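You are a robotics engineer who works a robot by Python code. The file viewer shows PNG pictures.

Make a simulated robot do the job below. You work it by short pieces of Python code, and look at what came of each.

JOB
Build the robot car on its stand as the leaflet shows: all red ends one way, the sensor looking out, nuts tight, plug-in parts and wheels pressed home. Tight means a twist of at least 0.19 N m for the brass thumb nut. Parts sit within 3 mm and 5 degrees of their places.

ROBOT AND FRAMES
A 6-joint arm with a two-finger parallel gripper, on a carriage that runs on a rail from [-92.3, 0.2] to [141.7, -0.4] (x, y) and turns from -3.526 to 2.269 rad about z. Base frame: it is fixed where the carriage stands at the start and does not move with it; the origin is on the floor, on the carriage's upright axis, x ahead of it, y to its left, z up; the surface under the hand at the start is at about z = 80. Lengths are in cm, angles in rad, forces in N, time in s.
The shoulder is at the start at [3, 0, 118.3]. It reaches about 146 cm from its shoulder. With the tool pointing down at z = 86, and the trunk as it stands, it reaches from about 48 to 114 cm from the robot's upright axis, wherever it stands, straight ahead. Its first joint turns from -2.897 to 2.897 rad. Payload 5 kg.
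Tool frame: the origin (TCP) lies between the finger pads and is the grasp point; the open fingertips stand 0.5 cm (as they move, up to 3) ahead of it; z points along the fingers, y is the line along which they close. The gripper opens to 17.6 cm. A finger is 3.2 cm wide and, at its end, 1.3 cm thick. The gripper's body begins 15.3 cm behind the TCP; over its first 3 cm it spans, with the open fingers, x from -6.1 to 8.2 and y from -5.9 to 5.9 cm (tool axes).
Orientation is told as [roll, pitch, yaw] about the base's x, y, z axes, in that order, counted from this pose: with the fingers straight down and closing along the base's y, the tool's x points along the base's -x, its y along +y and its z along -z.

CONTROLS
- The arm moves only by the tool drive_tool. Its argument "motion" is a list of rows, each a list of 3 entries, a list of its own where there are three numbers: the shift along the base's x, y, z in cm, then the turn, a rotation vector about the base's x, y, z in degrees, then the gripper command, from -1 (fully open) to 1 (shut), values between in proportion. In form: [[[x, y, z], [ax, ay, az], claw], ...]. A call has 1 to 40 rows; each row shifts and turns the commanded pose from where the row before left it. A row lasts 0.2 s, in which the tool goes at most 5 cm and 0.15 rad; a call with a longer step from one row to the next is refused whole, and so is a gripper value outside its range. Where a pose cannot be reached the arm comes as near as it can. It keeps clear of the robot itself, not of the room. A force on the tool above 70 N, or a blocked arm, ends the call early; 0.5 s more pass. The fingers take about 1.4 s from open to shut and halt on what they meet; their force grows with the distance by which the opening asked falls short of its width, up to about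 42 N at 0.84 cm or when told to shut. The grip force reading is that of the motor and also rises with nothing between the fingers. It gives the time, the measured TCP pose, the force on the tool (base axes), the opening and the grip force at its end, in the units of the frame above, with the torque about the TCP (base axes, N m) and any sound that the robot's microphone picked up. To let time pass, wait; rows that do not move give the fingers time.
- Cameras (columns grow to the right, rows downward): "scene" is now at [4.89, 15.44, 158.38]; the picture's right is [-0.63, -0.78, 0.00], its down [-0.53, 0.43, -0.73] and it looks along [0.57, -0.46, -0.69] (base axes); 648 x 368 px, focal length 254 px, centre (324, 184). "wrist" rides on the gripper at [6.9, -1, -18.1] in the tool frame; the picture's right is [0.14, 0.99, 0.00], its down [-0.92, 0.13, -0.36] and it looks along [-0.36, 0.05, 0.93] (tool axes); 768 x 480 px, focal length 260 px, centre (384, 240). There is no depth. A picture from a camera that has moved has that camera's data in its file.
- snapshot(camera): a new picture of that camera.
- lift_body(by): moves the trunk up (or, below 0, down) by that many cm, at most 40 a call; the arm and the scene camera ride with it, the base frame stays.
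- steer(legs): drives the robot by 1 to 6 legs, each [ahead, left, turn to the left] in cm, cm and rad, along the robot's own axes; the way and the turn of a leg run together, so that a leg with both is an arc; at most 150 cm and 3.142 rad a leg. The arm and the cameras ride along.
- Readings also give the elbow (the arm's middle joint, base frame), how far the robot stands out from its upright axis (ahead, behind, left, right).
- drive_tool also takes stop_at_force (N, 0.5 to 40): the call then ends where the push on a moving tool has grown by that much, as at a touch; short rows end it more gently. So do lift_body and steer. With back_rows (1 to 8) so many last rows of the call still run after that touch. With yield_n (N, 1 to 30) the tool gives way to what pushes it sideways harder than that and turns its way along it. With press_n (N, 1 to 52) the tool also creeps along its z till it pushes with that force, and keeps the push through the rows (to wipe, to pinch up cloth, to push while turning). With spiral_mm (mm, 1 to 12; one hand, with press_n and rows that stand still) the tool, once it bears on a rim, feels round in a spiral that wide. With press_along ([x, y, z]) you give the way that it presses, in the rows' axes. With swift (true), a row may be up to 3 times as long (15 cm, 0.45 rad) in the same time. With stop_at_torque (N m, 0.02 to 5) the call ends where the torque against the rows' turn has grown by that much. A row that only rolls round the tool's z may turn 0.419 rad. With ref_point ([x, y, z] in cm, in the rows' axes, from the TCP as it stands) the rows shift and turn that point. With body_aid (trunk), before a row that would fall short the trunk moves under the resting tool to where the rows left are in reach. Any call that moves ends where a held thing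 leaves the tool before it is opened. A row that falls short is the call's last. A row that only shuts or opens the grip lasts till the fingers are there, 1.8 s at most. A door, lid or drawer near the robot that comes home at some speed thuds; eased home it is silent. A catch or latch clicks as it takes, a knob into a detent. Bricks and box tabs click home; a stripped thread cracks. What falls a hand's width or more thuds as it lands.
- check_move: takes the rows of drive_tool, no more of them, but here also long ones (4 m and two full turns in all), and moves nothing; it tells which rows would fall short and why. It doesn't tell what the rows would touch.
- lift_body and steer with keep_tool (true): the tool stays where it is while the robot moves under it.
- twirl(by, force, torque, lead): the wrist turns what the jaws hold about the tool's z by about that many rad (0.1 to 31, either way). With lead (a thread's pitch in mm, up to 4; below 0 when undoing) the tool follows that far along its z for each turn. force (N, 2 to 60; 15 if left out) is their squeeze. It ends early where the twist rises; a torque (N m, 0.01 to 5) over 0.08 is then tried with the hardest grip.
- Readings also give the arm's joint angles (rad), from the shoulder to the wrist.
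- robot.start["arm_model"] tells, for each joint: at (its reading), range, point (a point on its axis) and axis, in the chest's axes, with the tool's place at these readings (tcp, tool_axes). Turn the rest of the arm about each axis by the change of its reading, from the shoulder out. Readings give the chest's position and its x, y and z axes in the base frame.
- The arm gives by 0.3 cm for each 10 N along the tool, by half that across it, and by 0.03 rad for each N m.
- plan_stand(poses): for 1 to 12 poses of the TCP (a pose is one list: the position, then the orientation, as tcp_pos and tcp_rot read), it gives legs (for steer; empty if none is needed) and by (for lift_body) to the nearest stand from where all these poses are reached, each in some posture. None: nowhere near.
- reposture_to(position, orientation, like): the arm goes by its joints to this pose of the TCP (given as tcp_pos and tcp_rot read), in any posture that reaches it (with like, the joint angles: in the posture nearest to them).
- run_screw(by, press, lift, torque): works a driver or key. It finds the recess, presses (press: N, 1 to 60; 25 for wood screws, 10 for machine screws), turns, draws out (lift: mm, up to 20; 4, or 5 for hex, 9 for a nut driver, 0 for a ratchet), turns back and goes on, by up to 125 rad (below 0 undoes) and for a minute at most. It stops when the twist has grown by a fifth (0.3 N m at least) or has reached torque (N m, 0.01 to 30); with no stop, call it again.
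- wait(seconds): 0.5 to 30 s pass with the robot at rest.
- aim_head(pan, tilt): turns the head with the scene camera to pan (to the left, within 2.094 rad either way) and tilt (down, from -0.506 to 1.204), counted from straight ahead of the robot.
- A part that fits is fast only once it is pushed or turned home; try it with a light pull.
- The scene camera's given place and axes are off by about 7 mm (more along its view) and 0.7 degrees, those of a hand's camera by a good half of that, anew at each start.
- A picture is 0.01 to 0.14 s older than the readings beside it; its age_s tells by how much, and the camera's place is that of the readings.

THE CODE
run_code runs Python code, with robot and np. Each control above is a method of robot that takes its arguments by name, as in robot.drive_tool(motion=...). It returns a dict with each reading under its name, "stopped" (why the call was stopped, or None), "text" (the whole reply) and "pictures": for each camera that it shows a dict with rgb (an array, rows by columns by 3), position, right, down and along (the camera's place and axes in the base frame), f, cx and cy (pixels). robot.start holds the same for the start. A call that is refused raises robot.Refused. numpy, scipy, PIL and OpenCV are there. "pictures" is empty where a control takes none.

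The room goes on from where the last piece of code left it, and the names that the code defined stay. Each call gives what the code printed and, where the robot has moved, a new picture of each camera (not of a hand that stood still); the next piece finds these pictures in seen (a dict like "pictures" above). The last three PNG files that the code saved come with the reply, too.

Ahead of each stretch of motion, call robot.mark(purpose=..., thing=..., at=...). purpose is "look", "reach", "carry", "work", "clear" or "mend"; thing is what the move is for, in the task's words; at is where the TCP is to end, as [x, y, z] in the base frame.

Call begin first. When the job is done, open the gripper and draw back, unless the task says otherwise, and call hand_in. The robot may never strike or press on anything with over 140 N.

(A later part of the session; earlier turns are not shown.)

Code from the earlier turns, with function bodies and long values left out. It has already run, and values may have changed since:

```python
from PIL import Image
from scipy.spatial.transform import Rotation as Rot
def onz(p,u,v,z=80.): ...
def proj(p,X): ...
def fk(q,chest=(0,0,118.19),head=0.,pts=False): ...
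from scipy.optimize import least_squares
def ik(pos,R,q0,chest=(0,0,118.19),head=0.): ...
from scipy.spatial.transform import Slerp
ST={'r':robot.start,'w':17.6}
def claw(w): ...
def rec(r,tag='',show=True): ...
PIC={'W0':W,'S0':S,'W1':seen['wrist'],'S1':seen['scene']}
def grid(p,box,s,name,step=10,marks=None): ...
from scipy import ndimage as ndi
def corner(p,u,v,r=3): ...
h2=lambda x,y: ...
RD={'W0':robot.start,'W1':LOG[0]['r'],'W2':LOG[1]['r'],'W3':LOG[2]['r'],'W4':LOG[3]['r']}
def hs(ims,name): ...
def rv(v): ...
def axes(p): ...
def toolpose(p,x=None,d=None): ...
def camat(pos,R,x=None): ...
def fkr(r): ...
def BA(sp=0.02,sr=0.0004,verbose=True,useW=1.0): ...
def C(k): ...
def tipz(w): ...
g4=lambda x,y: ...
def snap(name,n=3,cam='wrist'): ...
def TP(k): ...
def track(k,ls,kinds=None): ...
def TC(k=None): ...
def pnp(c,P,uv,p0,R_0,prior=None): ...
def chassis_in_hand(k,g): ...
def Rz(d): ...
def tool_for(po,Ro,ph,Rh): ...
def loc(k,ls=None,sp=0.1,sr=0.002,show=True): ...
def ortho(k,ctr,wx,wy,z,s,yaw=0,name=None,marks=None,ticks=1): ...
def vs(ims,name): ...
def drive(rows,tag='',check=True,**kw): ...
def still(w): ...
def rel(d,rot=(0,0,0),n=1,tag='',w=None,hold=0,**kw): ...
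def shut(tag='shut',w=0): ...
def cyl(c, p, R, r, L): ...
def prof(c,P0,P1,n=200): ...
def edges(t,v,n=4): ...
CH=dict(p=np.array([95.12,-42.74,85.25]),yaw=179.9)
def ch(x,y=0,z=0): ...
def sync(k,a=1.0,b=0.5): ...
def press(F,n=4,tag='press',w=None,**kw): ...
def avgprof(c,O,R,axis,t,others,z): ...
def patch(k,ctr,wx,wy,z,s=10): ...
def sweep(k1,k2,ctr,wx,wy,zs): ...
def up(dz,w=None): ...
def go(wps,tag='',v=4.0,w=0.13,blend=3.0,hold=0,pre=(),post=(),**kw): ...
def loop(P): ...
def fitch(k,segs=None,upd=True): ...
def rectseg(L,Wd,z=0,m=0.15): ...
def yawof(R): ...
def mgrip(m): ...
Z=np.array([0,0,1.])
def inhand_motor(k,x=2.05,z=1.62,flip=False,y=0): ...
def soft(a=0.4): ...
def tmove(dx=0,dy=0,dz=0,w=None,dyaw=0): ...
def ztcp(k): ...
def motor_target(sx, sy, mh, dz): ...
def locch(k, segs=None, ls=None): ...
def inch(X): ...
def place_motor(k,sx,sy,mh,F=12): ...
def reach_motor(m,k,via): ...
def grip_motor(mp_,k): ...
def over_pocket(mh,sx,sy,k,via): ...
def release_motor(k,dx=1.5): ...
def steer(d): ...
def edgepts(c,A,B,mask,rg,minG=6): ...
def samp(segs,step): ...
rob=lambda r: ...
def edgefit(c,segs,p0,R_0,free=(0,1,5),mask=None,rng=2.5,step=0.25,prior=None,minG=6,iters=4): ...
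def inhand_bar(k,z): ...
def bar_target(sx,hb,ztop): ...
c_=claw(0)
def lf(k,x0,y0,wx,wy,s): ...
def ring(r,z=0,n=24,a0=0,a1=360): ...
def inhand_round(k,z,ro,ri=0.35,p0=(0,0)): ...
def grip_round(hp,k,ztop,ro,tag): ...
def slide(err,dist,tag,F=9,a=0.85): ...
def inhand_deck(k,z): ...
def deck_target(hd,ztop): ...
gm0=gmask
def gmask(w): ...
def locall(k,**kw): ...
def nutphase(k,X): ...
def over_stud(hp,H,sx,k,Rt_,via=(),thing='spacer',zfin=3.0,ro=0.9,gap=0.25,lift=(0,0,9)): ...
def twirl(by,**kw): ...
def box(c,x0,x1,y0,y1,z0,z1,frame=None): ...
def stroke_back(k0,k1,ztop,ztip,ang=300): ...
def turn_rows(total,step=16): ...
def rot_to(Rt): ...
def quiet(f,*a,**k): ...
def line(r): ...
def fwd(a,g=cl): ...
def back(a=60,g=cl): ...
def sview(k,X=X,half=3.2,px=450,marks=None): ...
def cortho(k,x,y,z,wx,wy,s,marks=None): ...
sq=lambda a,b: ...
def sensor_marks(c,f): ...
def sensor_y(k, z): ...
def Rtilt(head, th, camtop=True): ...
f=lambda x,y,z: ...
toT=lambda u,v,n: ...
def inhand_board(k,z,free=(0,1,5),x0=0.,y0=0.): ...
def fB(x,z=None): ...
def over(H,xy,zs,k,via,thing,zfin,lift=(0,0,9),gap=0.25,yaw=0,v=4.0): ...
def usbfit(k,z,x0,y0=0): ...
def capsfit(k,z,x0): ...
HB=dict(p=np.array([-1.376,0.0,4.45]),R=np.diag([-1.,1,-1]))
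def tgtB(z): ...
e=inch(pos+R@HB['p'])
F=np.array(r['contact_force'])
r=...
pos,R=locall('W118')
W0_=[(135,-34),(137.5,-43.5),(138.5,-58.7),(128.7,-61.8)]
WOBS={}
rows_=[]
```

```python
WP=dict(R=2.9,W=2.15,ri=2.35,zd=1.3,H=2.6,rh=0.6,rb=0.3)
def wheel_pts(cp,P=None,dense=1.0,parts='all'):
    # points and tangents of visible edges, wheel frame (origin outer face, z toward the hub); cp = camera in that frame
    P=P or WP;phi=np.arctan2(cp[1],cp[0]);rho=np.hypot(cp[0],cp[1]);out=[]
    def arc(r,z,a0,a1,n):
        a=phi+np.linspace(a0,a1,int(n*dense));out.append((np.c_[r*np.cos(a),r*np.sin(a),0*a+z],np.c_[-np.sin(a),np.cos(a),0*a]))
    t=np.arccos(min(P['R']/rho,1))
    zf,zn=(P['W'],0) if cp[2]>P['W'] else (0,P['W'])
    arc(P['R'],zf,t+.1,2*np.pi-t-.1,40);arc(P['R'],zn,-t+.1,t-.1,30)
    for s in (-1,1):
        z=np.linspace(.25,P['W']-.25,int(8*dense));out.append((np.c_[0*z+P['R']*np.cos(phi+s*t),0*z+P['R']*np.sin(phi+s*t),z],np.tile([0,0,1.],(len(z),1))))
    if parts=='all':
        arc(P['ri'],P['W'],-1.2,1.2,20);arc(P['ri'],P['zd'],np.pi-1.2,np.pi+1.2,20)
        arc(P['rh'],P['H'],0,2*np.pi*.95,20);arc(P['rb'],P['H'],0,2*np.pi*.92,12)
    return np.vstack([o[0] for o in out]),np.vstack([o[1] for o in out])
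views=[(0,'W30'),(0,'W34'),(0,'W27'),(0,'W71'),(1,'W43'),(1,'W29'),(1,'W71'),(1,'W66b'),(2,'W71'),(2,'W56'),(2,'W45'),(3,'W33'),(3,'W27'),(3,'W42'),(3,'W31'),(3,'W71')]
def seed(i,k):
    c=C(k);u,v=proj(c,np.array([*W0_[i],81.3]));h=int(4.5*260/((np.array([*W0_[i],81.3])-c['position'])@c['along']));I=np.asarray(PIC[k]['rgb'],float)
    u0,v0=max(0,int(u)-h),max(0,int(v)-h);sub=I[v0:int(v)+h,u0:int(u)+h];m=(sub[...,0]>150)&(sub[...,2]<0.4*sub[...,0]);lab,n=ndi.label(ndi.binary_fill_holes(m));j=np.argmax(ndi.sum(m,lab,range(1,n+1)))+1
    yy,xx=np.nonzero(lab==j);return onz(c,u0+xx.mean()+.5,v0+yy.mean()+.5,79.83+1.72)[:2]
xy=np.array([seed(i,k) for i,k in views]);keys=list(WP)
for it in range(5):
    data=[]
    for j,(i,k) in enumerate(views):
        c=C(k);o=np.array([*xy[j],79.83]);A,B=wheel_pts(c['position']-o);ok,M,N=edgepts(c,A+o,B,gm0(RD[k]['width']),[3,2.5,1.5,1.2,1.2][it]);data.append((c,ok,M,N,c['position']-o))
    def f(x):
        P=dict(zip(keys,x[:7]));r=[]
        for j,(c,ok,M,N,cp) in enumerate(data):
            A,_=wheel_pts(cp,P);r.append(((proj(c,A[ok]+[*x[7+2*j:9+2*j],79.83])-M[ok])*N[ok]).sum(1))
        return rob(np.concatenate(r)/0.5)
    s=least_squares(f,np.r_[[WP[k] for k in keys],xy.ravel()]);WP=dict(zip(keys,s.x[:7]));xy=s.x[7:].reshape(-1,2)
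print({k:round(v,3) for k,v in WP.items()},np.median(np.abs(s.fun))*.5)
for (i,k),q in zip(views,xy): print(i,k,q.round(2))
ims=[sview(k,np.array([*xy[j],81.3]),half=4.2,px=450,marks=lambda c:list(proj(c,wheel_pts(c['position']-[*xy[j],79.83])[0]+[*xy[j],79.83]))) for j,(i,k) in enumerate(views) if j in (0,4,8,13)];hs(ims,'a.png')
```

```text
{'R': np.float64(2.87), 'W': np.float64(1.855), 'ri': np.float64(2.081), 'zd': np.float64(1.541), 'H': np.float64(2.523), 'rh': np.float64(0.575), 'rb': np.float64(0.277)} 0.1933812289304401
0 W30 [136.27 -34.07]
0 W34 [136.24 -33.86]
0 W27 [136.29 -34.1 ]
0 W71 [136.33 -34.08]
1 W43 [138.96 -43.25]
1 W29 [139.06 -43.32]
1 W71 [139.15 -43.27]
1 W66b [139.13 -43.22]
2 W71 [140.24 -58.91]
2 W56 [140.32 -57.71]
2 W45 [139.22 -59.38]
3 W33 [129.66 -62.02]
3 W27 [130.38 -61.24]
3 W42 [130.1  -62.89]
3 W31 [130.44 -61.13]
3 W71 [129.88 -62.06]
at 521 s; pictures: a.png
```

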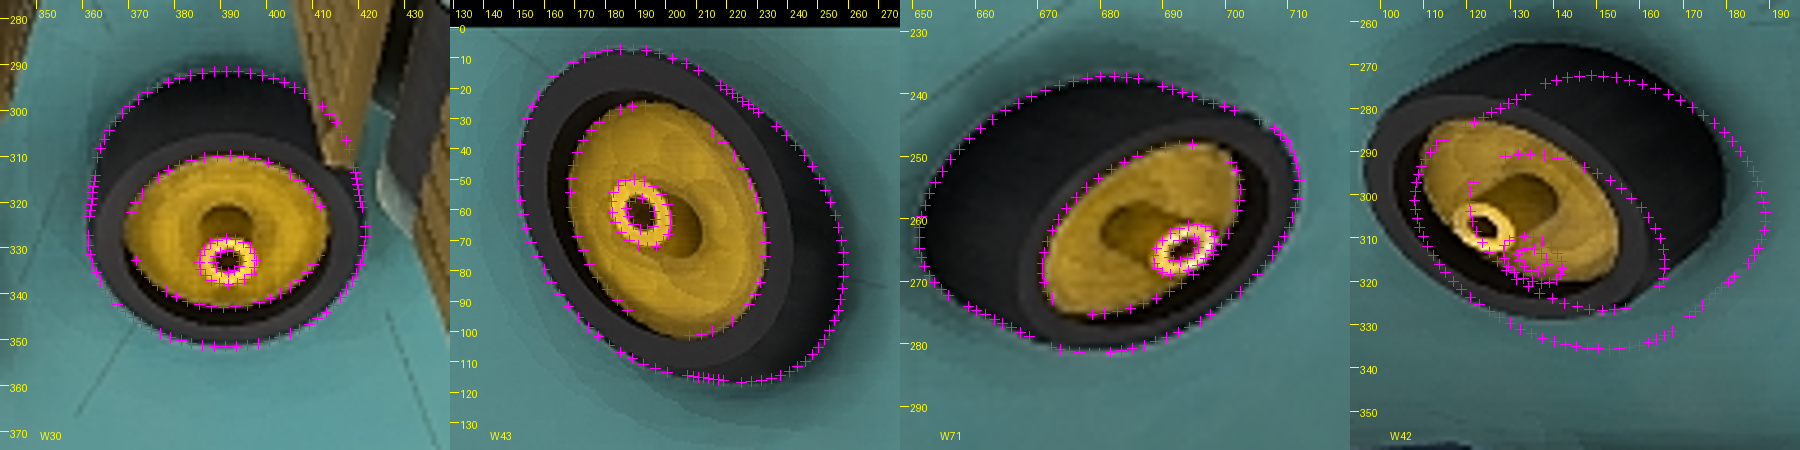

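```python
WXY=[(136.28,-34.05),(139.05,-43.27),(140.24,-58.91),(129.75,-62.05)]
xy=np.array([WXY[i] for i,k in views])
for it in range(5):
    data=[]
    for j,(i,k) in enumerate(views):
        c=C(k);o=np.array([*xy[j],79.83]);A,B=wheel_pts(c['position']-o);ok,M,N=edgepts(c,A+o,B,gm0(RD[k]['width']),[3,2.5,1.5,1.2,1.2][it]);data.append((c,ok,M,N,c['position']-o))
    s=least_squares(f,np.r_[[WP[k] for k in keys],xy.ravel()]);WP=dict(zip(keys,s.x[:7]));xy=s.x[7:].reshape(-1,2)
print({k:round(float(v),3) for k,v in WP.items()},np.median(np.abs(s.fun))*.5)
for (i,k),q in zip(views,xy): print(i,k,q.round(2))
ims=[sview(k,np.array([*xy[j],81.3]),half=4.2,px=600,marks=lambda c:list(proj(c,wheel_pts(c['position']-[*xy[j],79.83],dense=.5)[0]+[*xy[j],79.83]))) for j,(i,k) in enumerate(views) if j in (3,13,14)];hs(ims,'a.png')
WXY=[np.median([q for (i,k),q in zip(views,xy) if i==j],0) for j in range(4)];print(WXY)
# the shafts
ims=[]
for k,sx,sy in (('W118',-1,-1),('W118',-1,1),('W71',-1,-1),('W93',1,-1),('W78',1,1),('W78',-1,1)):
    im=cortho(k,8.3*sx,6.4*sy,1.1,3,3,100,marks=[sq(0.27,0.55)]);ims.append(im);print(k,inch(C(k)['position']))
hs(ims,'b.png')
```

```text
{'R': 2.853, 'W': 1.898, 'ri': 2.084, 'zd': 1.556, 'H': 2.544, 'rh': 0.575, 'rb': 0.274} 0.19064815445802447
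0 W30 [136.24 -34.08]
0 W34 [136.23 -33.88]
0 W27 [136.27 -34.12]
0 W71 [136.31 -34.08]
1 W43 [138.98 -43.26]
1 W29 [139.05 -43.33]
1 W71 [139.13 -43.27]
1 W66b [139.1  -43.23]
2 W71 [140.21 -58.89]
2 W56 [140.12 -58.81]
2 W45 [140.21 -58.85]
3 W33 [129.66 -62.  ]
3 W27 [129.78 -62.06]
3 W42 [129.87 -62.16]
3 W31 [129.87 -62.06]
3 W71 [129.85 -62.04]
[array([136.256, -34.076]), array([139.076, -43.265]), array([140.21 , -58.854]), array([129.854, -62.061])]
W118 [-8.419 -1.    28.658]
W118 [-8.419 -1.    28.658]
W71 [-9.04  -6.996 27.213]
W93 [11.787 -7.029 28.708]
W78 [ 3.328  6.183 27.839]
W78 [ 3.328  6.183 27.839]
at 521 s; pictures: a.png, b.png
```

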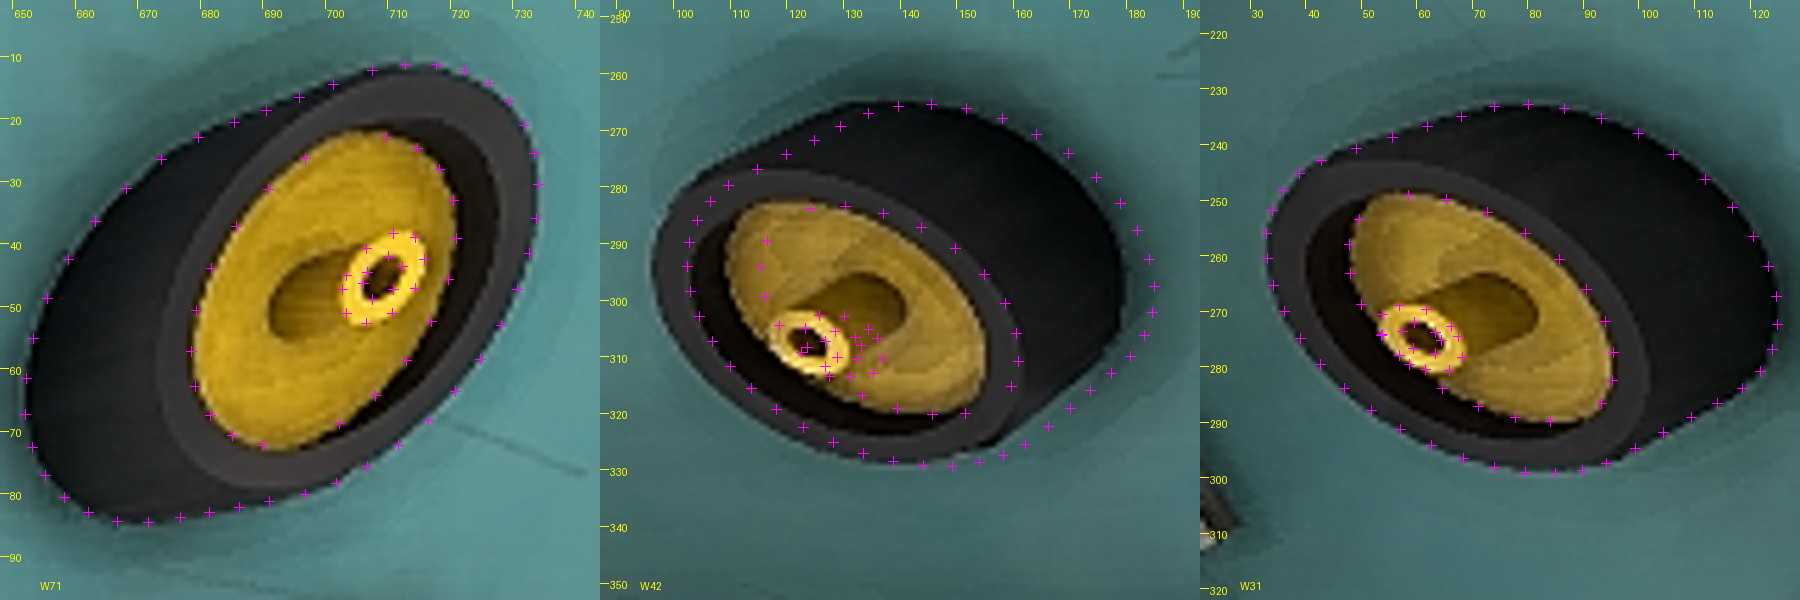

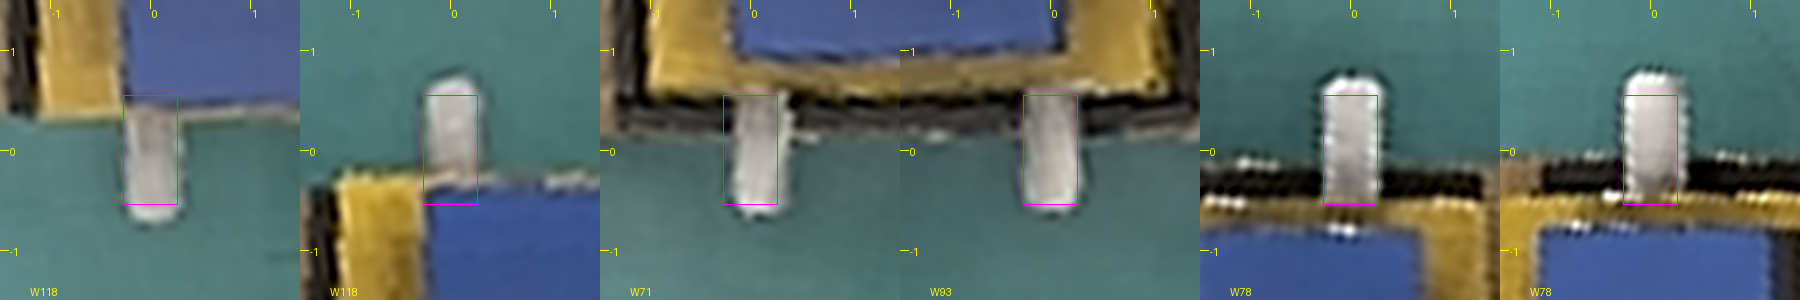

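```python
def shaft_meas(k,sx,sy,z=1.1):
    # centre line of a shaft, as chassis x on the plane z, and the slope dx/dz of the line of sight
    c=C(k);cp=inch(c['position']);out=[]
    ys=np.linspace(6.45,6.8,6)*sy;xs=np.arange(-0.8,0.8,0.01)+8.3*sx
    P=np.array([ch(x,y,z) for x in xs for y in ys]);uv=proj(c,P)
    if uv.min()<2 or uv[:,0].max()>765 or uv[:,1].max()>420 or gm0(RD[k]['width'])[uv[:,1].astype(int),uv[:,0].astype(int)].any(): return None
    g=ndi.map_coordinates(np.asarray(PIC[k]['rgb'],float)[...,0],[uv[:,1]-.5,uv[:,0]-.5],order=1).reshape(len(xs),-1).mean(1)
    d=np.gradient(ndi.gaussian_filter1d(g,4));i0=np.argmax(d[:80]);i1=80+np.argmin(d[80:])
    return (xs[i0]+xs[i1])/2,xs[i1]-xs[i0],(cp[0]-8.3*sx)/(cp[2]-z)
CH0=dict(p=CH['p'].copy(),yaw=CH['yaw']);SM={}
for k in ['W56','W67','W69','W71','W74','W75','W77','W78','W79','W81','W84','W89','W93','W114','W118']:
    quiet(locall,k);quiet(locall,k)
    for sx in (-1,1):
        for sy in (-1,1):
            cp=inch(C(k)['position'])
            if cp[1]*sy<-3: continue
            m=shaft_meas(k,sx,sy)
            if m and 0.45<m[1]/np.hypot(1,m[2])<0.65: SM.setdefault((sx,sy),[]).append((k,)+m)
CH.update(CH0)
for key,v in SM.items():
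    A=np.array([[1,-t[3]] for t in v]);b=np.array([t[1] for t in v]);s=np.linalg.lstsq(A,b,rcond=None)[0]
    print(key,'x,z',round(s[0],3),round(1.1+s[1],3),[(t[0],round(t[1],2),round(t[3],2)) for t in v])
```

```text
(-1, -1) x,z -8.285 1.195 [('W56', np.float64(-8.27), np.float64(0.07)), ('W71', np.float64(-8.26), np.float64(-0.03)), ('W77', np.float64(-8.45), np.float64(0.32)), ('W89', np.float64(-8.29), np.float64(0.69)), ('W114', np.float64(-8.27), np.float64(-0.0)), ('W118', np.float64(-8.27), np.float64(-0.0))]
(1, -1) x,z 8.303 1.229 [('W56', np.float64(8.4), np.float64(-0.64)), ('W69', np.float64(8.32), np.float64(-0.33)), ('W89', np.float64(8.28), np.float64(0.12)), ('W93', np.float64(8.31), np.float64(0.13))]
(-1, 1) x,z -8.272 1.135 [('W67', np.float64(-8.26), np.float64(-0.0)), ('W74', np.float64(-8.28), np.float64(0.52)), ('W75', np.float64(-8.3), np.float64(0.56)), ('W77', np.float64(-8.32), np.float64(0.32)), ('W78', np.float64(-8.27), np.float64(0.43)), ('W79', np.float64(-8.29), np.float64(0.67)), ('W114', np.float64(-8.26), np.float64(-0.0)), ('W118', np.float64(-8.27), np.float64(-0.0))]
(1, 1) x,z 8.264 1.196 [('W67', np.float64(8.34), np.float64(-0.63)), ('W69', np.float64(8.26), np.float64(-0.33)), ('W74', np.float64(8.27), np.float64(-0.06)), ('W75', np.float64(8.27), np.float64(-0.06)), ('W78', np.float64(8.3), np.float64(-0.19)), ('W79', np.float64(8.26), np.float64(0.05)), ('W81', np.float64(8.23), np.float64(0.21)), ('W84', np.float64(8.26), np.float64(0.24))]
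at 521 s; pictures: none, as the robot has not moved
```

```python
cAr=np.array([-1.55,0,3.2])
def pick_pose(xy,h,th=45,z=0.3):
    R=Rtilt(h,th);return np.array([xy[0],xy[1],79.83+z])-R@cAr,R
def wheel_frame(o,h):
    # wheel frame with axis z toward heading h (level), origin o (outer face centre)
    a=np.array([np.cos(np.radians(h)),np.sin(np.radians(h)),0]);return np.array(o,float),a
def simpath(poses,q0,xc,n=8):
    q=np.array(q0);Q=[q];err=0;W=[]
    for (p0,Ra),(p1,Rb) in zip(poses[:-1],poses[1:]):
        sl=Slerp([0,1],Rot.from_matrix([Ra,Rb]))
        for t in np.linspace(0,1,n+1)[1:]:
            q,e=ik(p0+(p1-p0)*t,sl(t).as_matrix(),q,(xc,0,118.3));Q.append(q);err=max(err,e);W.append(fk(q,(xc,0,118.3),pts=True)[2][5])
    Q=np.array(Q);return Q,err,np.array(W)
def cycle(xy,hp_,spot,h,sx,sy,prev):
    p1,R1=pick_pose(xy,hp_);R2=Rtilt(h,-45);R3=Rtilt(h,0);sp=np.array([*spot,84.6])
    fin=ch(8.3*sx,8.3*sy,3.0);Rf=Rtilt(-90 if sy<0 else 90,0)
    return [prev,(p1+6*Z,R1),(p1,R1),(p1+4*Z,R1),(sp+2*Z,R2),(sp,R2),(sp,R3),(sp+5*Z,R3),(fin,Rf),(fin+12*Z,Rf)]
q0=np.array(ST['r']['joint angles'])
for xc in (37,47,57):
    for nm,args in [('far  w0',(WXY[0],90,(116,-50),90,1,1)),('far  w1',(WXY[1],90,(116,-50),90,-1,1)),('far w1 b',(WXY[1],45,(116,-50),90,-1,1)),('near w2',(WXY[2],-90,(116,-37),-90,1,-1)),('near w3',(WXY[3],-90,(116,-37),-90,-1,-1))]:
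        Rp=Rtilt(args[3],0);pp=np.array([103.,-43,100]);qs,e=ik(pp,Rp,[0.65,.6,0,2,0,.5,-2.2 if args[3]<0 else 0.9],(xc,0,118.3))
        Q,err,W=simpath(cycle(*args,(pp,Rp)),qs,xc)
        print(xc,nm,'err %.2f'%err,'min q6 %.2f max %.2f'%(Q[:,5].min(),Q[:,5].max()),'q5',Q[:,4].min().round(2),Q[:,4].max().round(2),'q7',Q[:,6].min().round(2),Q[:,6].max().round(2),'q4',Q[:,3].min().round(2),'travel',np.abs(np.diff(Q,axis=0)).sum(0).round(1),'wrist ymin',W[W[:,1].argmin()].round(0))
```

```text
37 far  w0 err 22.55 min q6 0.39 max 2.01 q5 -0.78 0.68 q7 0.74 1.43 q4 0.03 travel [0.8 2.3 0.  3.8 2.9 3.4 1.6] wrist ymin [127. -71. 118.]
37 far  w1 err 21.17 min q6 0.67 max 2.01 q5 -0.78 0.66 q7 0.8 1.43 q4 0.03 travel [0.6 2.2 0.  3.5 2.9 3.1 1.4] wrist ymin [127. -70. 123.]
37 far w1 b err 0.00 min q6 0.52 max 1.03 q5 -1.46 0.98 q7 0.89 2.53 q4 1.03 travel [0.7 1.3 0.  2.1 4.9 1.9 3.4] wrist ymin [122. -61. 113.]
37 near w2 err 0.00 min q6 0.21 max 1.37 q5 -0.97 0.6 q7 -2.56 -1.32 q4 0.82 travel [1.  1.7 0.  2.5 3.1 2.5 2.8] wrist ymin [116. -61. 110.]
37 near w3 err 0.00 min q6 0.44 max 1.37 q5 -1.16 0.6 q7 -2.56 -1.09 q4 1.2 travel [0.7 1.4 0.  1.5 3.5 2.3 3.1] wrist ymin [116. -61. 110.]
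47 far  w0 err 0.00 min q6 0.29 max 1.51 q5 -1.7 0.63 q7 0.63 2.79 q4 0.9 travel [0.9 1.7 0.  3.  4.6 3.4 4.6] wrist ymin [136. -59. 113.]
47 far  w1 err 0.17 min q6 0.39 max 1.88 q5 -1.7 0.63 q7 0.69 2.79 q4 0.16 travel [0.7 2.2 0.  4.2 4.7 3.9 4.6] wrist ymin [139. -68. 110.]
47 far w1 b err 0.00 min q6 0.39 max 0.97 q5 -1.7 1.06 q7 0.81 2.79 q4 1.32 travel [0.7 1.3 0.  1.9 5.5 2.2 4.2] wrist ymin [122. -61. 107.]
47 near w2 err 0.00 min q6 0.08 max 1.26 q5 -1.16 0.58 q7 -2.69 -1.05 q4 1.23 travel [1.2 1.6 0.  2.  3.5 2.7 3.7] wrist ymin [116. -61. 110.]
47 near w3 err 0.00 min q6 0.30 max 1.26 q5 -1.39 0.58 q7 -2.69 -0.82 q4 1.46 travel [0.8 1.4 0.  1.3 3.9 2.5 4. ] wrist ymin [116. -61. 110.]
57 far  w0 err 0.52 min q6 0.21 max 1.37 q5 -1.91 0.62 q7 0.48 3.0 q4 1.24 travel [1.  1.6 0.  2.6 5.1 3.6 5.2] wrist ymin [136. -59. 113.]
57 far  w1 err 0.52 min q6 0.27 max 1.56 q5 -1.91 0.57 q7 0.58 3.0 q4 0.91 travel [0.8 1.8 0.  3.  5.  3.7 5. ] wrist ymin [139. -68. 113.]
57 far w1 b err 0.52 min q6 0.26 max 0.93 q5 -1.91 1.11 q7 0.67 3.0 q4 1.55 travel [0.8 1.3 0.  1.8 6.  2.7 4.9] wrist ymin [122. -61. 107.]
57 near w2 err 0.12 min q6 -0.04 max 1.17 q5 -1.38 0.55 q7 -2.81 -0.79 q4 1.53 travel [1.4 1.6 0.  1.7 3.9 3.  4.6] wrist ymin [116. -61. 110.]
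57 near w3 err 0.00 min q6 0.17 max 1.17 q5 -1.64 0.55 q7 -2.81 -0.56 q4 1.67 travel [1.  1.4 0.  1.3 4.4 2.8 4.8] wrist ymin [116. -61. 110.]
at 521 s; pictures: none, as the robot has not moved
```

```python
xc=37
for nm,args in [('w0',(WXY[0],a,(118,-50),b,1,1)) for a,b in ((30,60),(45,60),(45,90),(55,75),(60,90),(30,30))]+[('w1',(WXY[1],a,(118,-50),b,-1,1)) for a,b in ((45,60),(45,90),(55,75))]+[('w3',(WXY[3],a,(118,-38),b,1,-1)) for a,b in ((-90,-90),(-110,-90),(-110,-110),(-75,-90))]+[('w2',(WXY[2],a,(118,-38),b,-1,-1)) for a,b in ((-90,-90),(-100,-100),(-75,-90))]:
    Rp=Rtilt(90*args[5],0);pp=np.array([103.,-43,100]);qs,e=ik(pp,Rp,[0.65,.6,0,2,0,.5,-2.2 if args[3]<0 else 0.9],(xc,0,118.3))
    Q,err,W=simpath(cycle(*args,(pp,Rp)),qs,xc);tr=np.abs(np.diff(Q,axis=0)).sum(0)
    print(nm,args[1],args[3],'err %.2f'%err,'q6 %.2f %.2f'%(Q[:,5].min(),Q[:,5].max()),'q5',Q[:,4].min().round(2),Q[:,4].max().round(2),'q7',Q[:,6].min().round(2),Q[:,6].max().round(2),'q4',Q[:,3].min().round(2),'travel',tr.round(1),tr.sum().round(1),W[W[:,1].argmin()].round(0))
```

```text
w0 30 60 err 0.00 q6 0.39 1.11 q5 -0.89 1.43 q7 0.74 2.36 q4 1.31 travel [0.8 1.3 0.  1.3 4.6 1.8 3.3] 13.1 [ 87. -51. 122.]
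w0 45 60 err 0.00 q6 0.39 1.11 q5 -0.89 1.12 q7 0.74 2.36 q4 1.31 travel [0.8 1.3 0.  1.3 4.  1.8 3.2] 12.4 [117. -52. 116.]
w0 45 90 err 0.00 q6 0.39 0.90 q5 -1.41 1.12 q7 0.74 2.48 q4 1.31 travel [0.8 1.3 0.  1.8 5.1 1.9 3.4] 14.2 [117. -52. 116.]
w0 55 75 err 0.00 q6 0.39 1.06 q5 -1.11 0.97 q7 0.74 2.39 q4 1.16 travel [0.8 1.4 0.  1.8 4.2 1.9 3.3] 13.3 [122. -54. 113.]
w0 60 90 err 0.00 q6 0.39 1.14 q5 -1.41 0.91 q7 0.74 2.48 q4 1.08 travel [0.8 1.4 0.  2.3 4.6 2.3 3.5] 14.9 [124. -55. 113.]
w0 30 30 err 0.00 q6 0.39 1.56 q5 -0.58 1.43 q7 0.74 2.44 q4 0.85 travel [0.7 1.6 0.  2.2 4.  2.6 3.5] 14.6 [ 87. -51. 122.]
w1 45 60 err 0.00 q6 0.59 1.11 q5 -0.89 0.98 q7 0.89 2.36 q4 1.03 travel [0.7 1.3 0.  1.5 3.7 1.7 3. ] 12.0 [122. -61. 113.]
w1 45 90 err 0.00 q6 0.55 1.03 q5 -1.41 0.98 q7 0.89 2.48 q4 1.03 travel [0.7 1.3 0.  2.1 4.8 1.8 3.3] 14.0 [122. -61. 113.]
w1 55 75 err 0.00 q6 0.59 1.22 q5 -1.11 0.86 q7 0.89 2.39 q4 0.82 travel [0.7 1.4 0.  2.2 3.9 1.9 3.1] 13.3 [125. -64. 113.]
w3 -90 -90 err 0.00 q6 0.21 1.41 q5 -1.16 0.6 q7 -2.53 -1.09 q4 1.13 travel [0.9 1.6 0.  1.9 3.5 2.6 3.2] 13.7 [118. -62. 110.]
w3 -110 -90 err 0.00 q6 0.21 1.41 q5 -0.89 0.6 q7 -2.53 -1.14 q4 0.83 travel [0.9 1.8 0.  2.5 3.  2.7 3.1] 14.0 [118. -62. 110.]
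w3 -110 -110 err 0.00 q6 0.21 1.17 q5 -0.89 0.81 q7 -2.47 -1.14 q4 0.83 travel [1.  1.7 0.  2.5 3.4 2.4 3.7] 14.6 [110. -60. 110.]
w3 -75 -90 err 0.00 q6 0.21 1.41 q5 -1.48 0.6 q7 -2.53 -0.98 q4 1.13 travel [0.8 1.5 0.  1.9 4.2 2.8 3.4] 14.5 [118. -62. 110.]
w2 -90 -90 err 0.00 q6 0.44 1.41 q5 -0.97 0.6 q7 -2.53 -1.32 q4 0.82 travel [0.9 1.6 0.  2.2 3.1 2.3 2.6] 12.7 [118. -62. 110.]
w2 -100 -100 err 0.00 q6 0.44 1.28 q5 -0.85 0.7 q7 -2.49 -1.34 q4 0.52 travel [0.9 1.8 0.  2.8 3.1 2.3 2.9] 13.8 [114. -61. 110.]
w2 -75 -90 err 0.00 q6 0.44 1.41 q5 -1.18 0.6 q7 -2.53 -1.27 q4 1.09 travel [0.8 1.4 0.  1.7 3.6 2.3 2.7] 12.5 [118. -62. 110.]
at 521 s; pictures: none, as the robot has not moved
```

```python
WP['W']=1.92
def wheelfit(c,o,a,free=(0,1,2),mask=None,prior=None,parts='all',rng=3):
    a=np.array(a,float)/np.linalg.norm(a);e1=np.cross(a,[0.3,0.5,0.81]);e1/=np.linalg.norm(e1);R0_=np.c_[e1,np.cross(a,e1),a];x=np.zeros(6);free=list(free);m=np.array([0,0,1.0])
    cen=o+R0_@m
    def T(x,P): return (P-m)@(rv(x[3:])@R0_).T+cen+x[:3]
    for it in range(5):
        Rr=rv(x[3:])@R0_;cp=Rr.T@(c['position']-cen-x[:3])+m;A,B=wheel_pts(cp,dense=1.5,parts=parts)
        ok,M,N=edgepts(c,T(x,A),B@Rr.T,mask,[rng,rng,1.8,1.2,1.2][it]);sc=[1.2,.8,.5,.35,.35][it]
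        def f(y,raw=False):
            z=np.zeros(6);z[free]=y;r=((proj(c,T(z,A[ok]))-M[ok])*N[ok]).sum(1)
            if raw: return r
            r=rob(r/sc)*.6;return r if prior is None else np.r_[r,y/np.array(prior)]
        s=least_squares(f,x[free]);x[free]=s.x
    return T(x,np.zeros((1,3)))[0],rv(x[3:])@a,dict(n=int(ok.sum()),med=round(float(np.median(np.abs(f(s.x,True)))),2),pts=list(proj(c,T(x,A[ok]))))
def row(d=(0,0,0),w=None,rot=(0,0,0)): return [list(map(float,d)),list(map(float,rot)),claw(ST['w'] if w is None else w)]
def reach_wheel(i,h,via,k,v=4):
    p1,R1=pick_pose(WXY[i],h,z=0.35)
    robot.mark(purpose='reach',thing='wheel',at=p1.tolist())
    r=go(list(via)+[(p1+5*Z,R1,7.3),(p1+0.5*Z,None,7.3)],'to wheel',v=v,blend=2.5,post=[row((0,0,-.3),7.3),row((0,0,-.2),7.3)]);assert not r['stopped']
    snap(k);pos,R=TP(k);o,a,inf=wheelfit(C(k),np.array([*WXY[i],79.83]),Z,free=(0,1),mask=gm0(7.3),rng=4)
    e=o-(pos+R@cAr);print('wheel',o,inf['n'],inf['med'],'lateral',round(e@R[:,1],2),'along',round(e@np.cross(Z,R[:,1]),2),'corner z',round(-e[2],2))
    grid(PIC[k],(320,180,450,300),8,'a.png',marks=inf['pts'][::2]);return o,e
p=ST['cmd'][0]
robot.mark(purpose='clear',thing='controller board',at=(p+[0,0,2.5]).tolist())
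r=drive([row(w=2.0),row((0,0,0.8),2.0),row((0,0,1.7),2.0)],'clear')
snap('W119');quiet(locall,'W119')
o,e=reach_wheel(0,48,[([108,-41,99],Rtilt(15,10),4.0)],'W120')
grid(PIC['W119'],(300,80,470,370),4,'b.png')
```

```text
164 clear t 521.9 pos [96.51, -42.74, 98.35] rot [0.005, -0.001, -3.141] F [0.2, 0.0, -0.4] T [0.04, 0.08, 0.02] w 1.98 gf 0.2 q [0.646, 0.616, 0.0, 1.95, -0.007, 0.574, 2.501]  
   > joints allow a turn about the tool's z of: [0.524, -5.411]
   meas-cmd [ 0.13  0.02 -0.15] [-0.005 -0.001 -0.001]
165 to wheel t 525.4 pos [135.44, -34.82, 83.5] rot [0.0, 0.782, -2.301] F [0.1, -0.9, -0.1] T [0.01, 0.01, -0.01] w 7.25 gf 0.1 q [0.581, 1.162, 0.0, 1.276, 1.075, 0.916, 0.939]  
   > joints allow a turn about the tool's z of: [2.094, -3.84]
   meas-cmd [-0.04  0.12 -0.04] [-0.003  0.002  0.003]
wheel [136.254 -33.987  79.83 ] 236 0.3 lateral 0.09 along 0.04 corner z 0.15
at 525 s; pictures: scene, wrist, a.png, b.png
```

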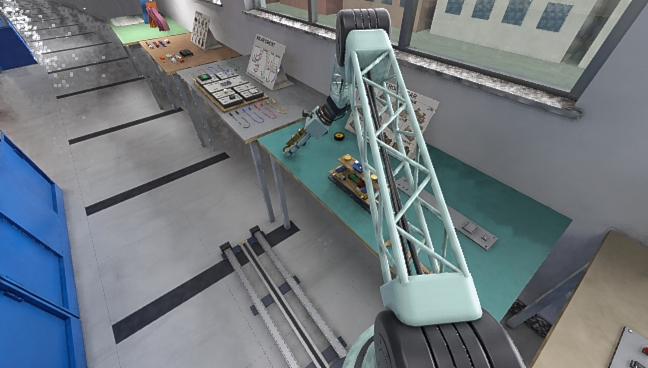

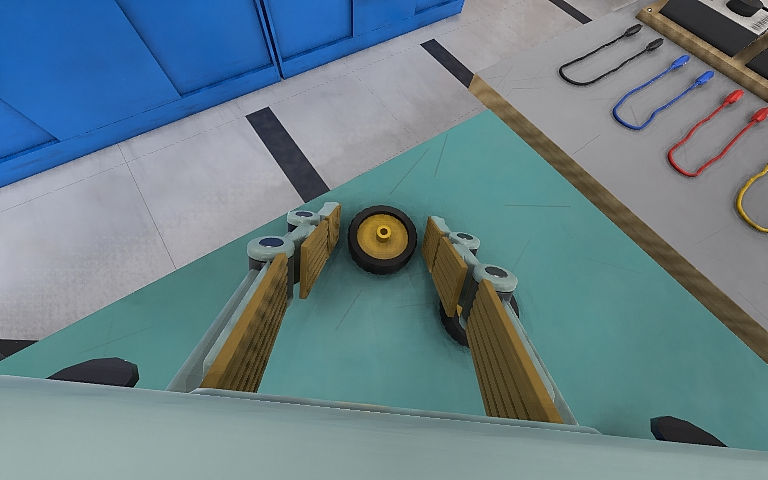

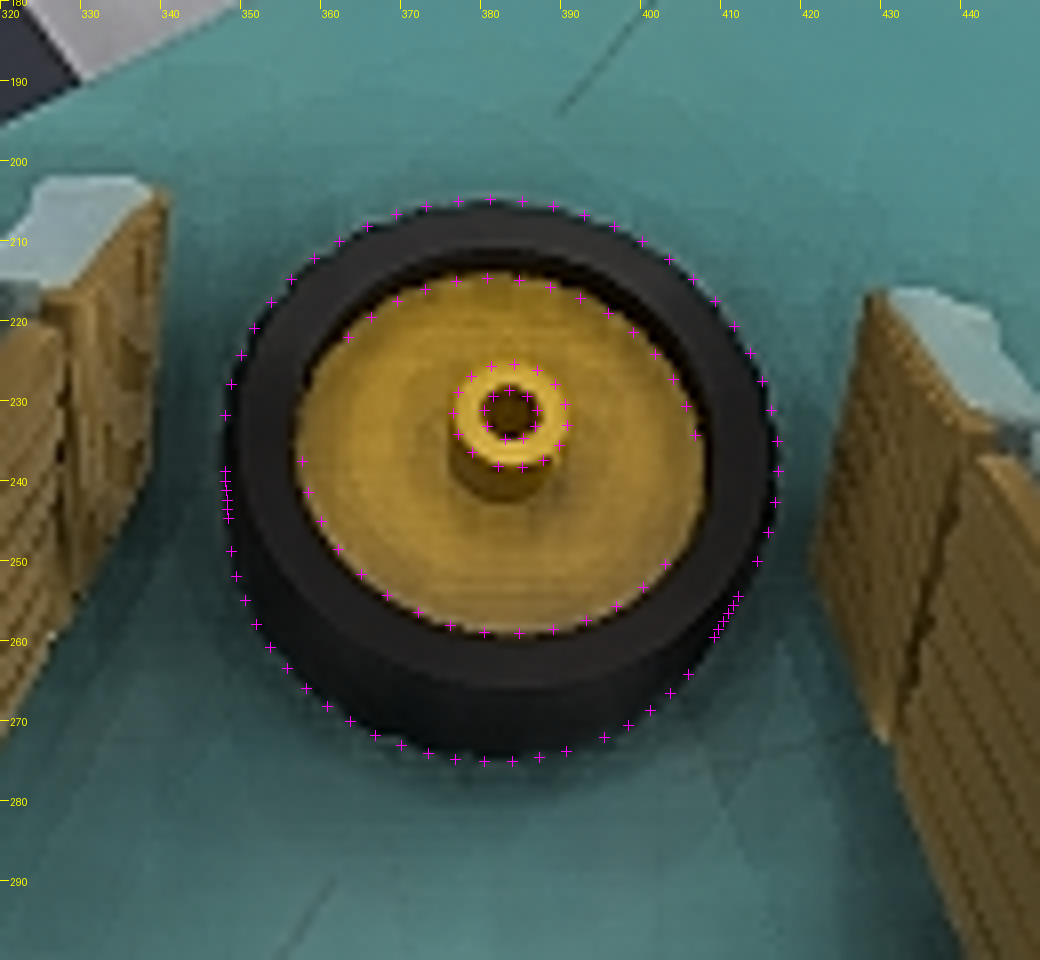

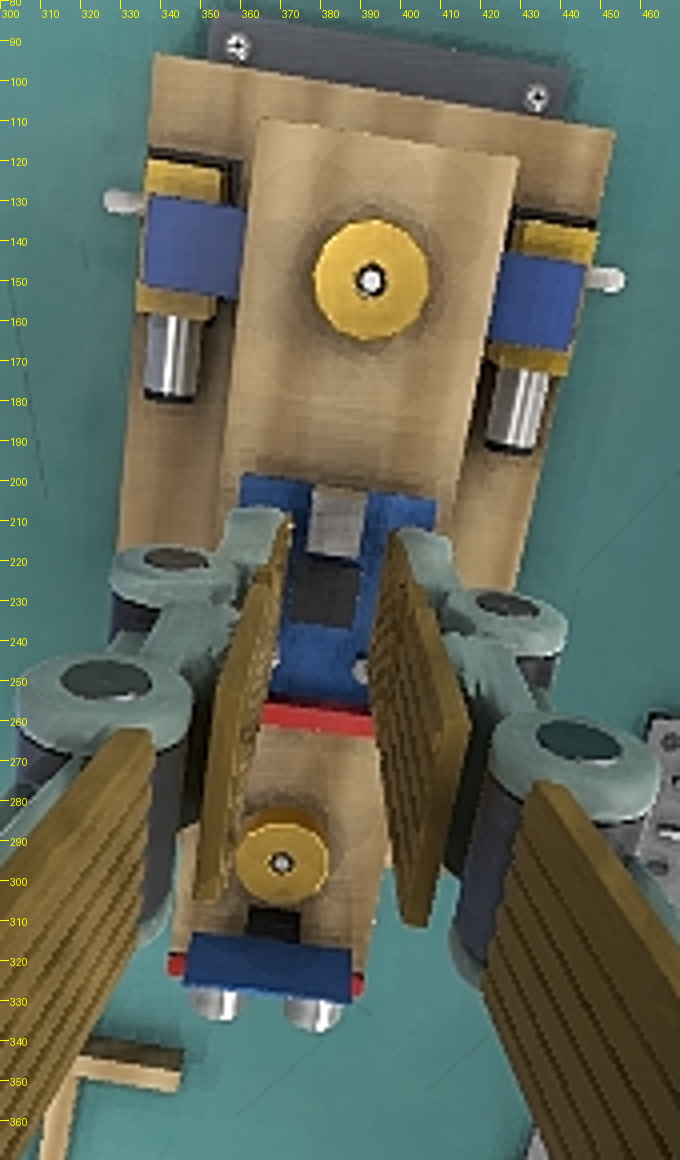

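```python
def grip_wheel(o,e,k,k0):
    R=ST['cmd'][1];d=R[:,1]*(e@R[:,1])*0.7
    r=drive([row(d,6.4),still(0)],'grip wheel');assert 5.3<r['width']<6.0
    snap(k);pos,R=TP(k);pos[2]=ztcp(k);oh=R.T@(o-pos);ah=R.T@Z;oh[1]=0
    o2,a2,inf=wheelfit(TC(k),oh,ah,free=(0,1,2),mask=gm0(5.7),prior=(.3,.3,.15));print('in hand',oh,'fit',o2,inf['n'],inf['med'])
    return dict(o=o2,a=ah)
def stand_wheel(H,spot,h,k,v=2.6):
    R2=Rtilt(h,-45);ch_=H['o']+H['a']*0.96;cw=np.array([*spot,79.83+2.85]);p2=cw-R2@ch_
    robot.mark(purpose='carry',thing='wheel',at=p2.tolist())
    p,R=ST['cmd'];Rm=Slerp([0,1],Rot.from_matrix([R,R2]))([0.12,0.5,0.9]).as_matrix()
    r=go([(p+[0,0,3.5],Rm[0],None),((p+p2)/2+[0,0,5.5],Rm[1],None),(p2+3*Z,Rm[2],None),(p2+1.0*Z,R2,None)],'stand wheel',v=v,w=0.115,blend=2,post=[row((0,0,-.2)),row((0,0,-.15))]);assert not r['stopped']
    snap(k);o2,a2,inf=wheelfit(TC(k),H['o'],H['a'],free=(0,1,2),mask=gm0(5.7),prior=(.3,.3,.15));pos,R=TP(k)
    print('in hand',o2,inf['n'],inf['med'],'axis',R@H['a'],'gap',(pos+R@(o2+H['a']*.96))[2]-79.83-2.85,'finger corner',(pos+R@[1.55,0,3.25])[2]-79.83)
    grid(PIC[k],(320,180,450,300),8,'a.png',marks=inf['pts'][::2]);H['o']=o2
HW=grip_wheel(o,e,'W121','W120')
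stand_wheel(HW,(118,-51),62,'W122')
```

```text
166 grip wheel t 527.0 pos [135.55, -34.92, 83.5] rot [0.0, 0.782, -2.303] F [0.3, -0.2, 0.0] T [-0.02, 0.04, 0.01] w 5.73 gf 41.5 q [0.581, 1.164, 0.0, 1.272, 1.073, 0.916, 0.941]  
   > joints allow a turn about the tool's z of: [2.094, -3.84]
   meas-cmd [ 0.03  0.07 -0.04] [-0.003  0.002  0.001]
in hand [-1.744  0.     3.404] fit [-1.613  0.016  3.319] 194 0.3
167 stand wheel t 531.0 pos [119.27, -48.68, 84.41] rot [0.003, -0.784, -2.062] F [0.1, 0.4, -0.2] T [-0.03, 0.03, -0.04] w 5.73 gf 41.3 q [0.3, 1.14, 0.0, 1.311, -0.899, 1.091, 2.361]  
   > joints allow a turn about the tool's z of: [0.524, -5.236]
   meas-cmd [ 0.1   0.08 -0.13] [ 0.    -0.003 -0.   ]
in hand [-1.639  0.014  3.415] 188 0.2 axis [0.471 0.882 0.003] gap 0.363359801127197 finger corner 1.0761344126505747
at 531 s; pictures: scene, wrist, a.png
```

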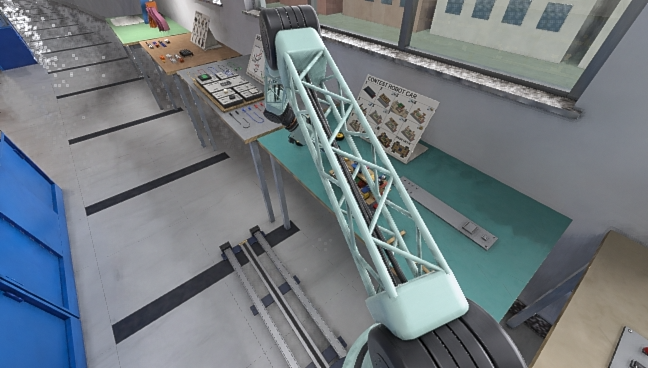

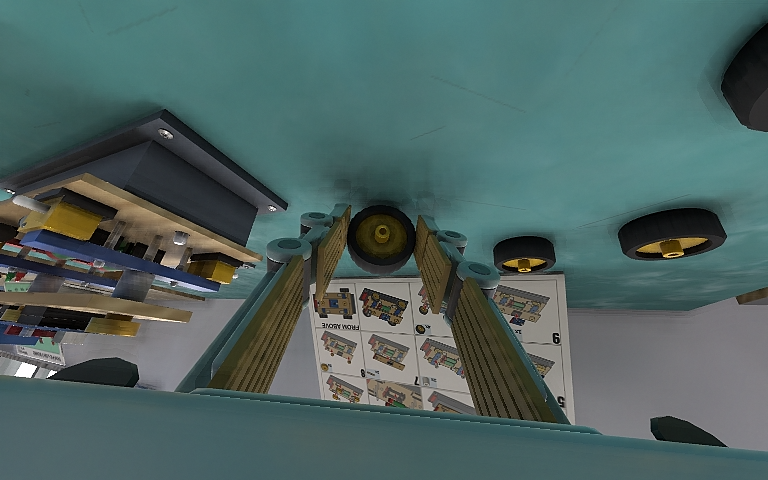

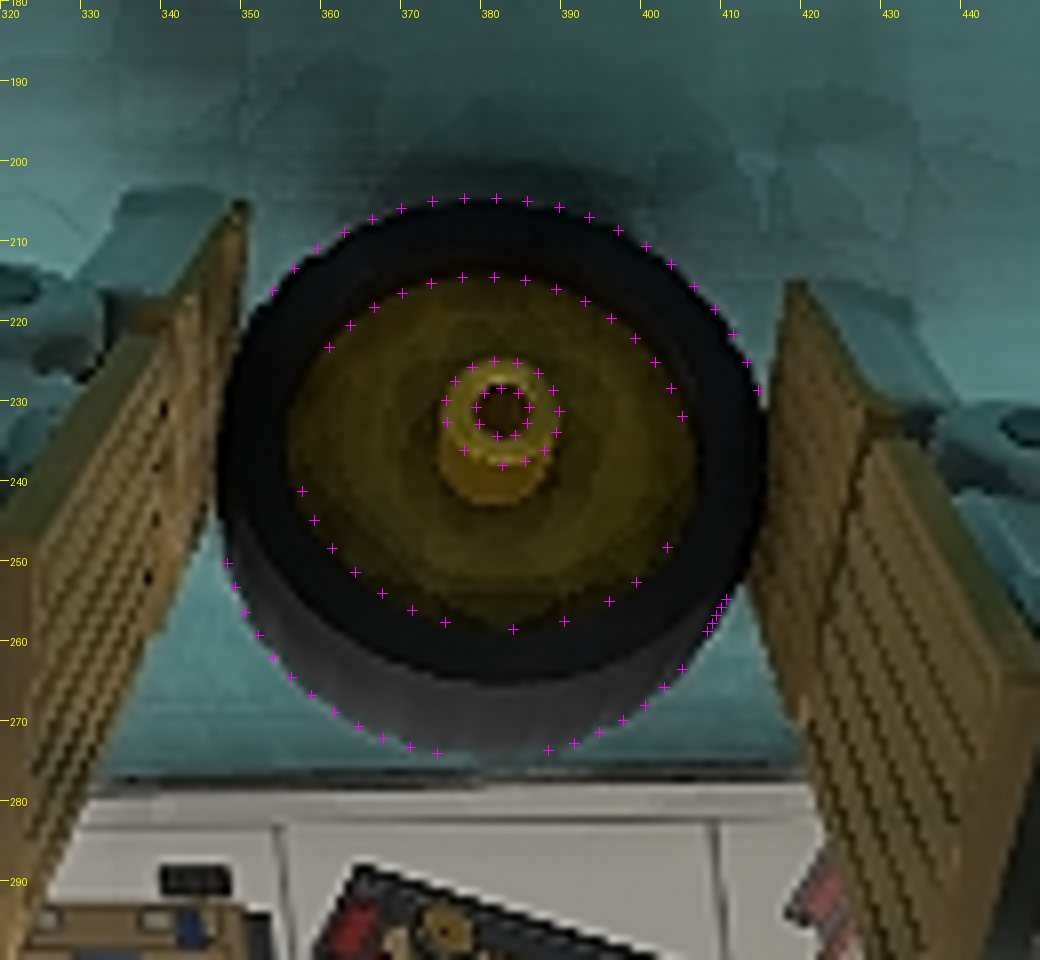

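```python
OH=np.array([-0.42,0,1.95])
def set_and_swing(H,h,k1,k2):
    r=drive([row((0,0,-.14))]*9,'set down',stop_at_force=3)
    snap(k1);pos,R=TP(k1);pos=(pos+np.array(r['tcp_pos']))/2;ow=pos+R@H['o'];print('axle over table',ow[2]-79.83);ow[2]=79.83+2.85
    R3=Rtilt(h,0);p,Rc_=ST['cmd'];p3=ow-R3@OH
    robot.mark(purpose='reach',thing='wheel',at=p3.tolist())
    Rm=Rtilt(h,-22);pm=ow-Rm@((H['o']+OH)/2)+0.3*Z
    r=go([(p+(pm-p)*0.02,None,7.0),(pm,Rm,7.0),(p3,R3,7.0)],'swing upright',w=0.115,blend=0,pre=[still(7.0)]);assert not r['stopped']
    snap(k2);pos,R=TP(k2);zh=ztcp(k2)-79.83-2.85
    o2,a2,inf=wheelfit(TC(k2),np.array([OH[0],0,zh]),R.T@R3[:,0],free=(0,1,2,5),mask=gm0(7.0),prior=(.5,.5,.15,.05),rng=4)
    print('zh',zh,'fit',o2,a2,inf['n'],inf['med']);grid(PIC[k2],(320,170,450,290),8,'a.png',marks=inf['pts'][::2]);return o2
o2=set_and_swing(HW,62,'W123','W124')
```

```text
168 set down t 532.6 pos [119.28, -48.69, 84.05] rot [0.003, -0.784, -2.062] F [0.8, 0.8, -0.4] T [-0.02, 0.0, -0.01] w 5.73 gf 41.5 q [0.3, 1.145, 0.0, 1.309, -0.899, 1.087, 2.363] STOP stopped in row 6: the force on the tool changed by as much as was asked; the commanded pose now lies on the row's line, as far along as the tool got
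   > joints allow a turn about the tool's z of: [0.524, -5.236]
   > stopped in row 6: the force on the tool changed by as much as was asked; the commanded pose now lies on the row's line, as far along as the tool got
   meas-cmd [0.11 0.07 0.  ] [ 0.    -0.003 -0.   ]
axle over table 2.8705121732666186
169 swing upright t 535.7 pos [117.79, -51.37, 84.41] rot [0.001, -0.003, -2.058] F [-0.5, 0.0, 0.2] T [0.04, -0.06, 0.01] w 6.93 gf 0.1 q [0.583, 1.012, 0.0, 1.37, -0.003, 0.757, 1.482]  
   > joints allow a turn about the tool's z of: [1.396, -4.363]
   meas-cmd [ 0.05  0.06 -0.22] [-0.003  0.001  0.001]
zh 1.827893184450582 fit [-0.101  0.055  1.584] [ 1.    -0.008 -0.002] 155 0.24
at 536 s; pictures: scene, wrist, a.png
```

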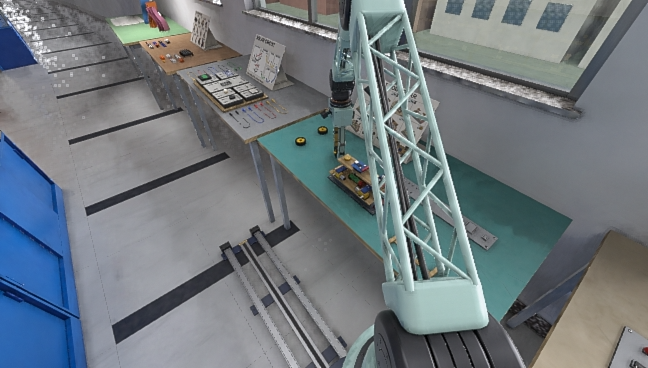

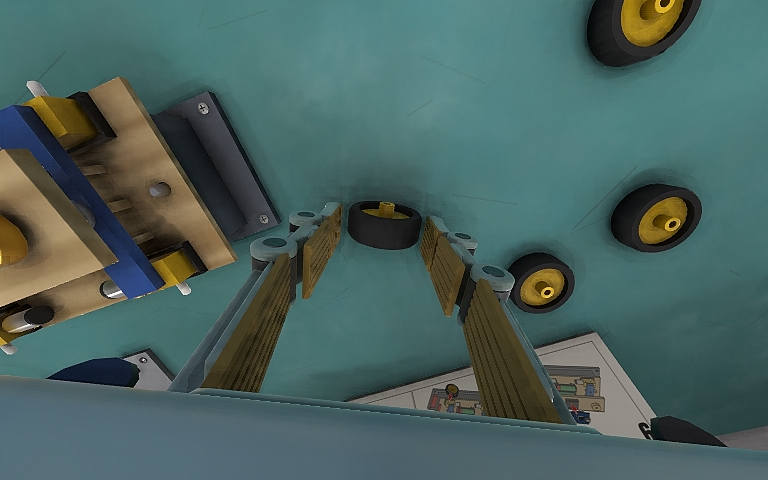

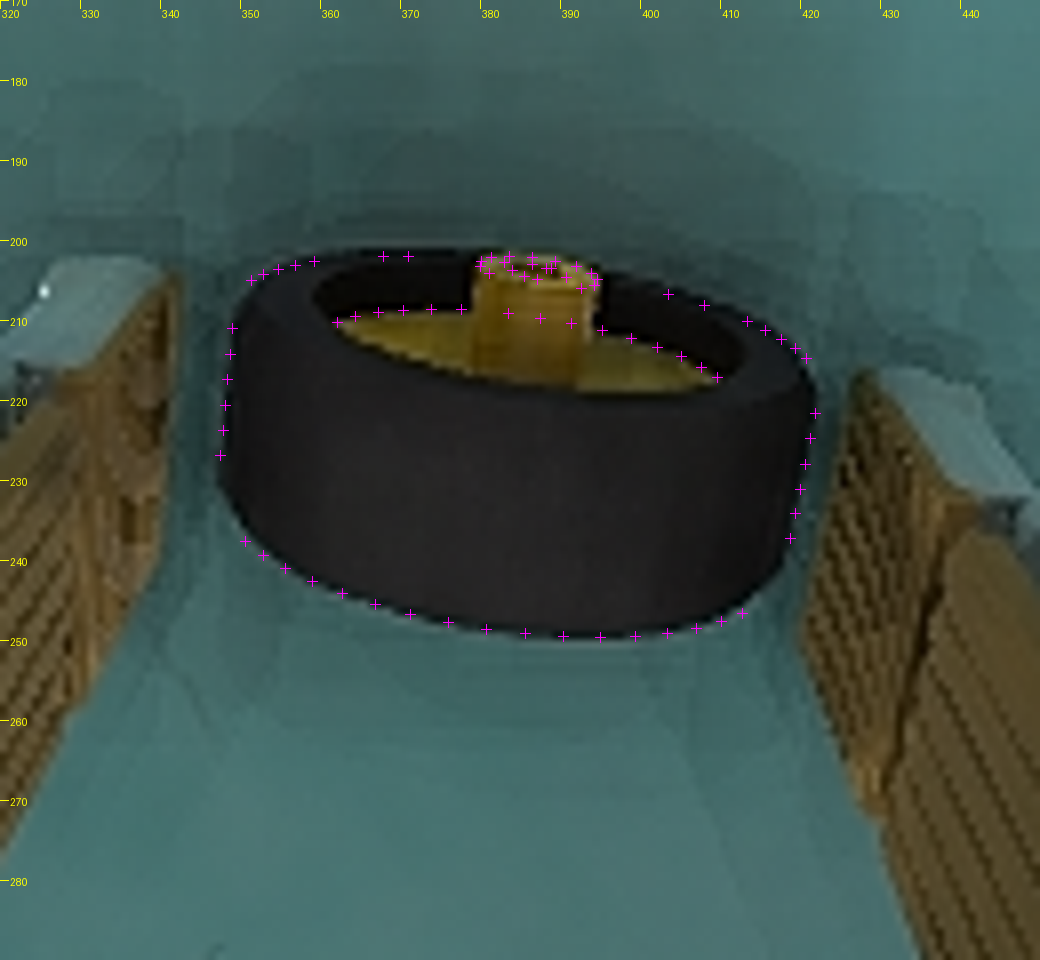

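```python
CHs=dict(p=CH['p'].copy(),yaw=CH['yaw'])
pos,R=locall('W124');print(ST['r']['tcp_pos'],toolpose(PIC['W124'])[0],CH)
for R_w,W_w in ((2.85,1.92),(2.88,2.0),(2.9,2.0),(2.9,2.05),(2.92,2.0)):
    WP.update(R=R_w,W=W_w)
    o2,a2,inf=wheelfit(TC('W124'),np.array([-0.2,0,1.75]),[1,0,0],free=(0,1,2,5),mask=gm0(7.0),parts='outer')
    print(R_w,W_w,o2,inf['n'],inf['med'],'from table',pos[2]-79.83-R_w)
```

```text
W124 loc [117.775 -51.402  84.477] [ 0.001 -0.003 -2.06 ] edges 65 0.0 pts ['ss4'] 0.05 CH [ 95.129 -42.741] 179.89
[117.79, -51.37, 84.41] [117.764 -51.516  84.606] {'p': array([ 95.129, -42.741,  85.25 ]), 'yaw': np.float64(179.8902322797469)}
2.85 1.92 [-0.009  0.05   1.539] 97 0.22 from table 1.7965358502832287
2.88 2.0 [-0.139  0.057  1.694] 102 0.28 from table 1.766535850283229
2.9 2.0 [-0.177  0.064  1.814] 104 0.3 from table 1.7465358502832289
2.9 2.05 [-0.23   0.067  1.898] 102 0.18 from table 1.7465358502832289
2.92 2.0 [-0.213  0.069  1.938] 105 0.32 from table 1.7265358502832289
at 536 s; pictures: none, as the robot has not moved
```

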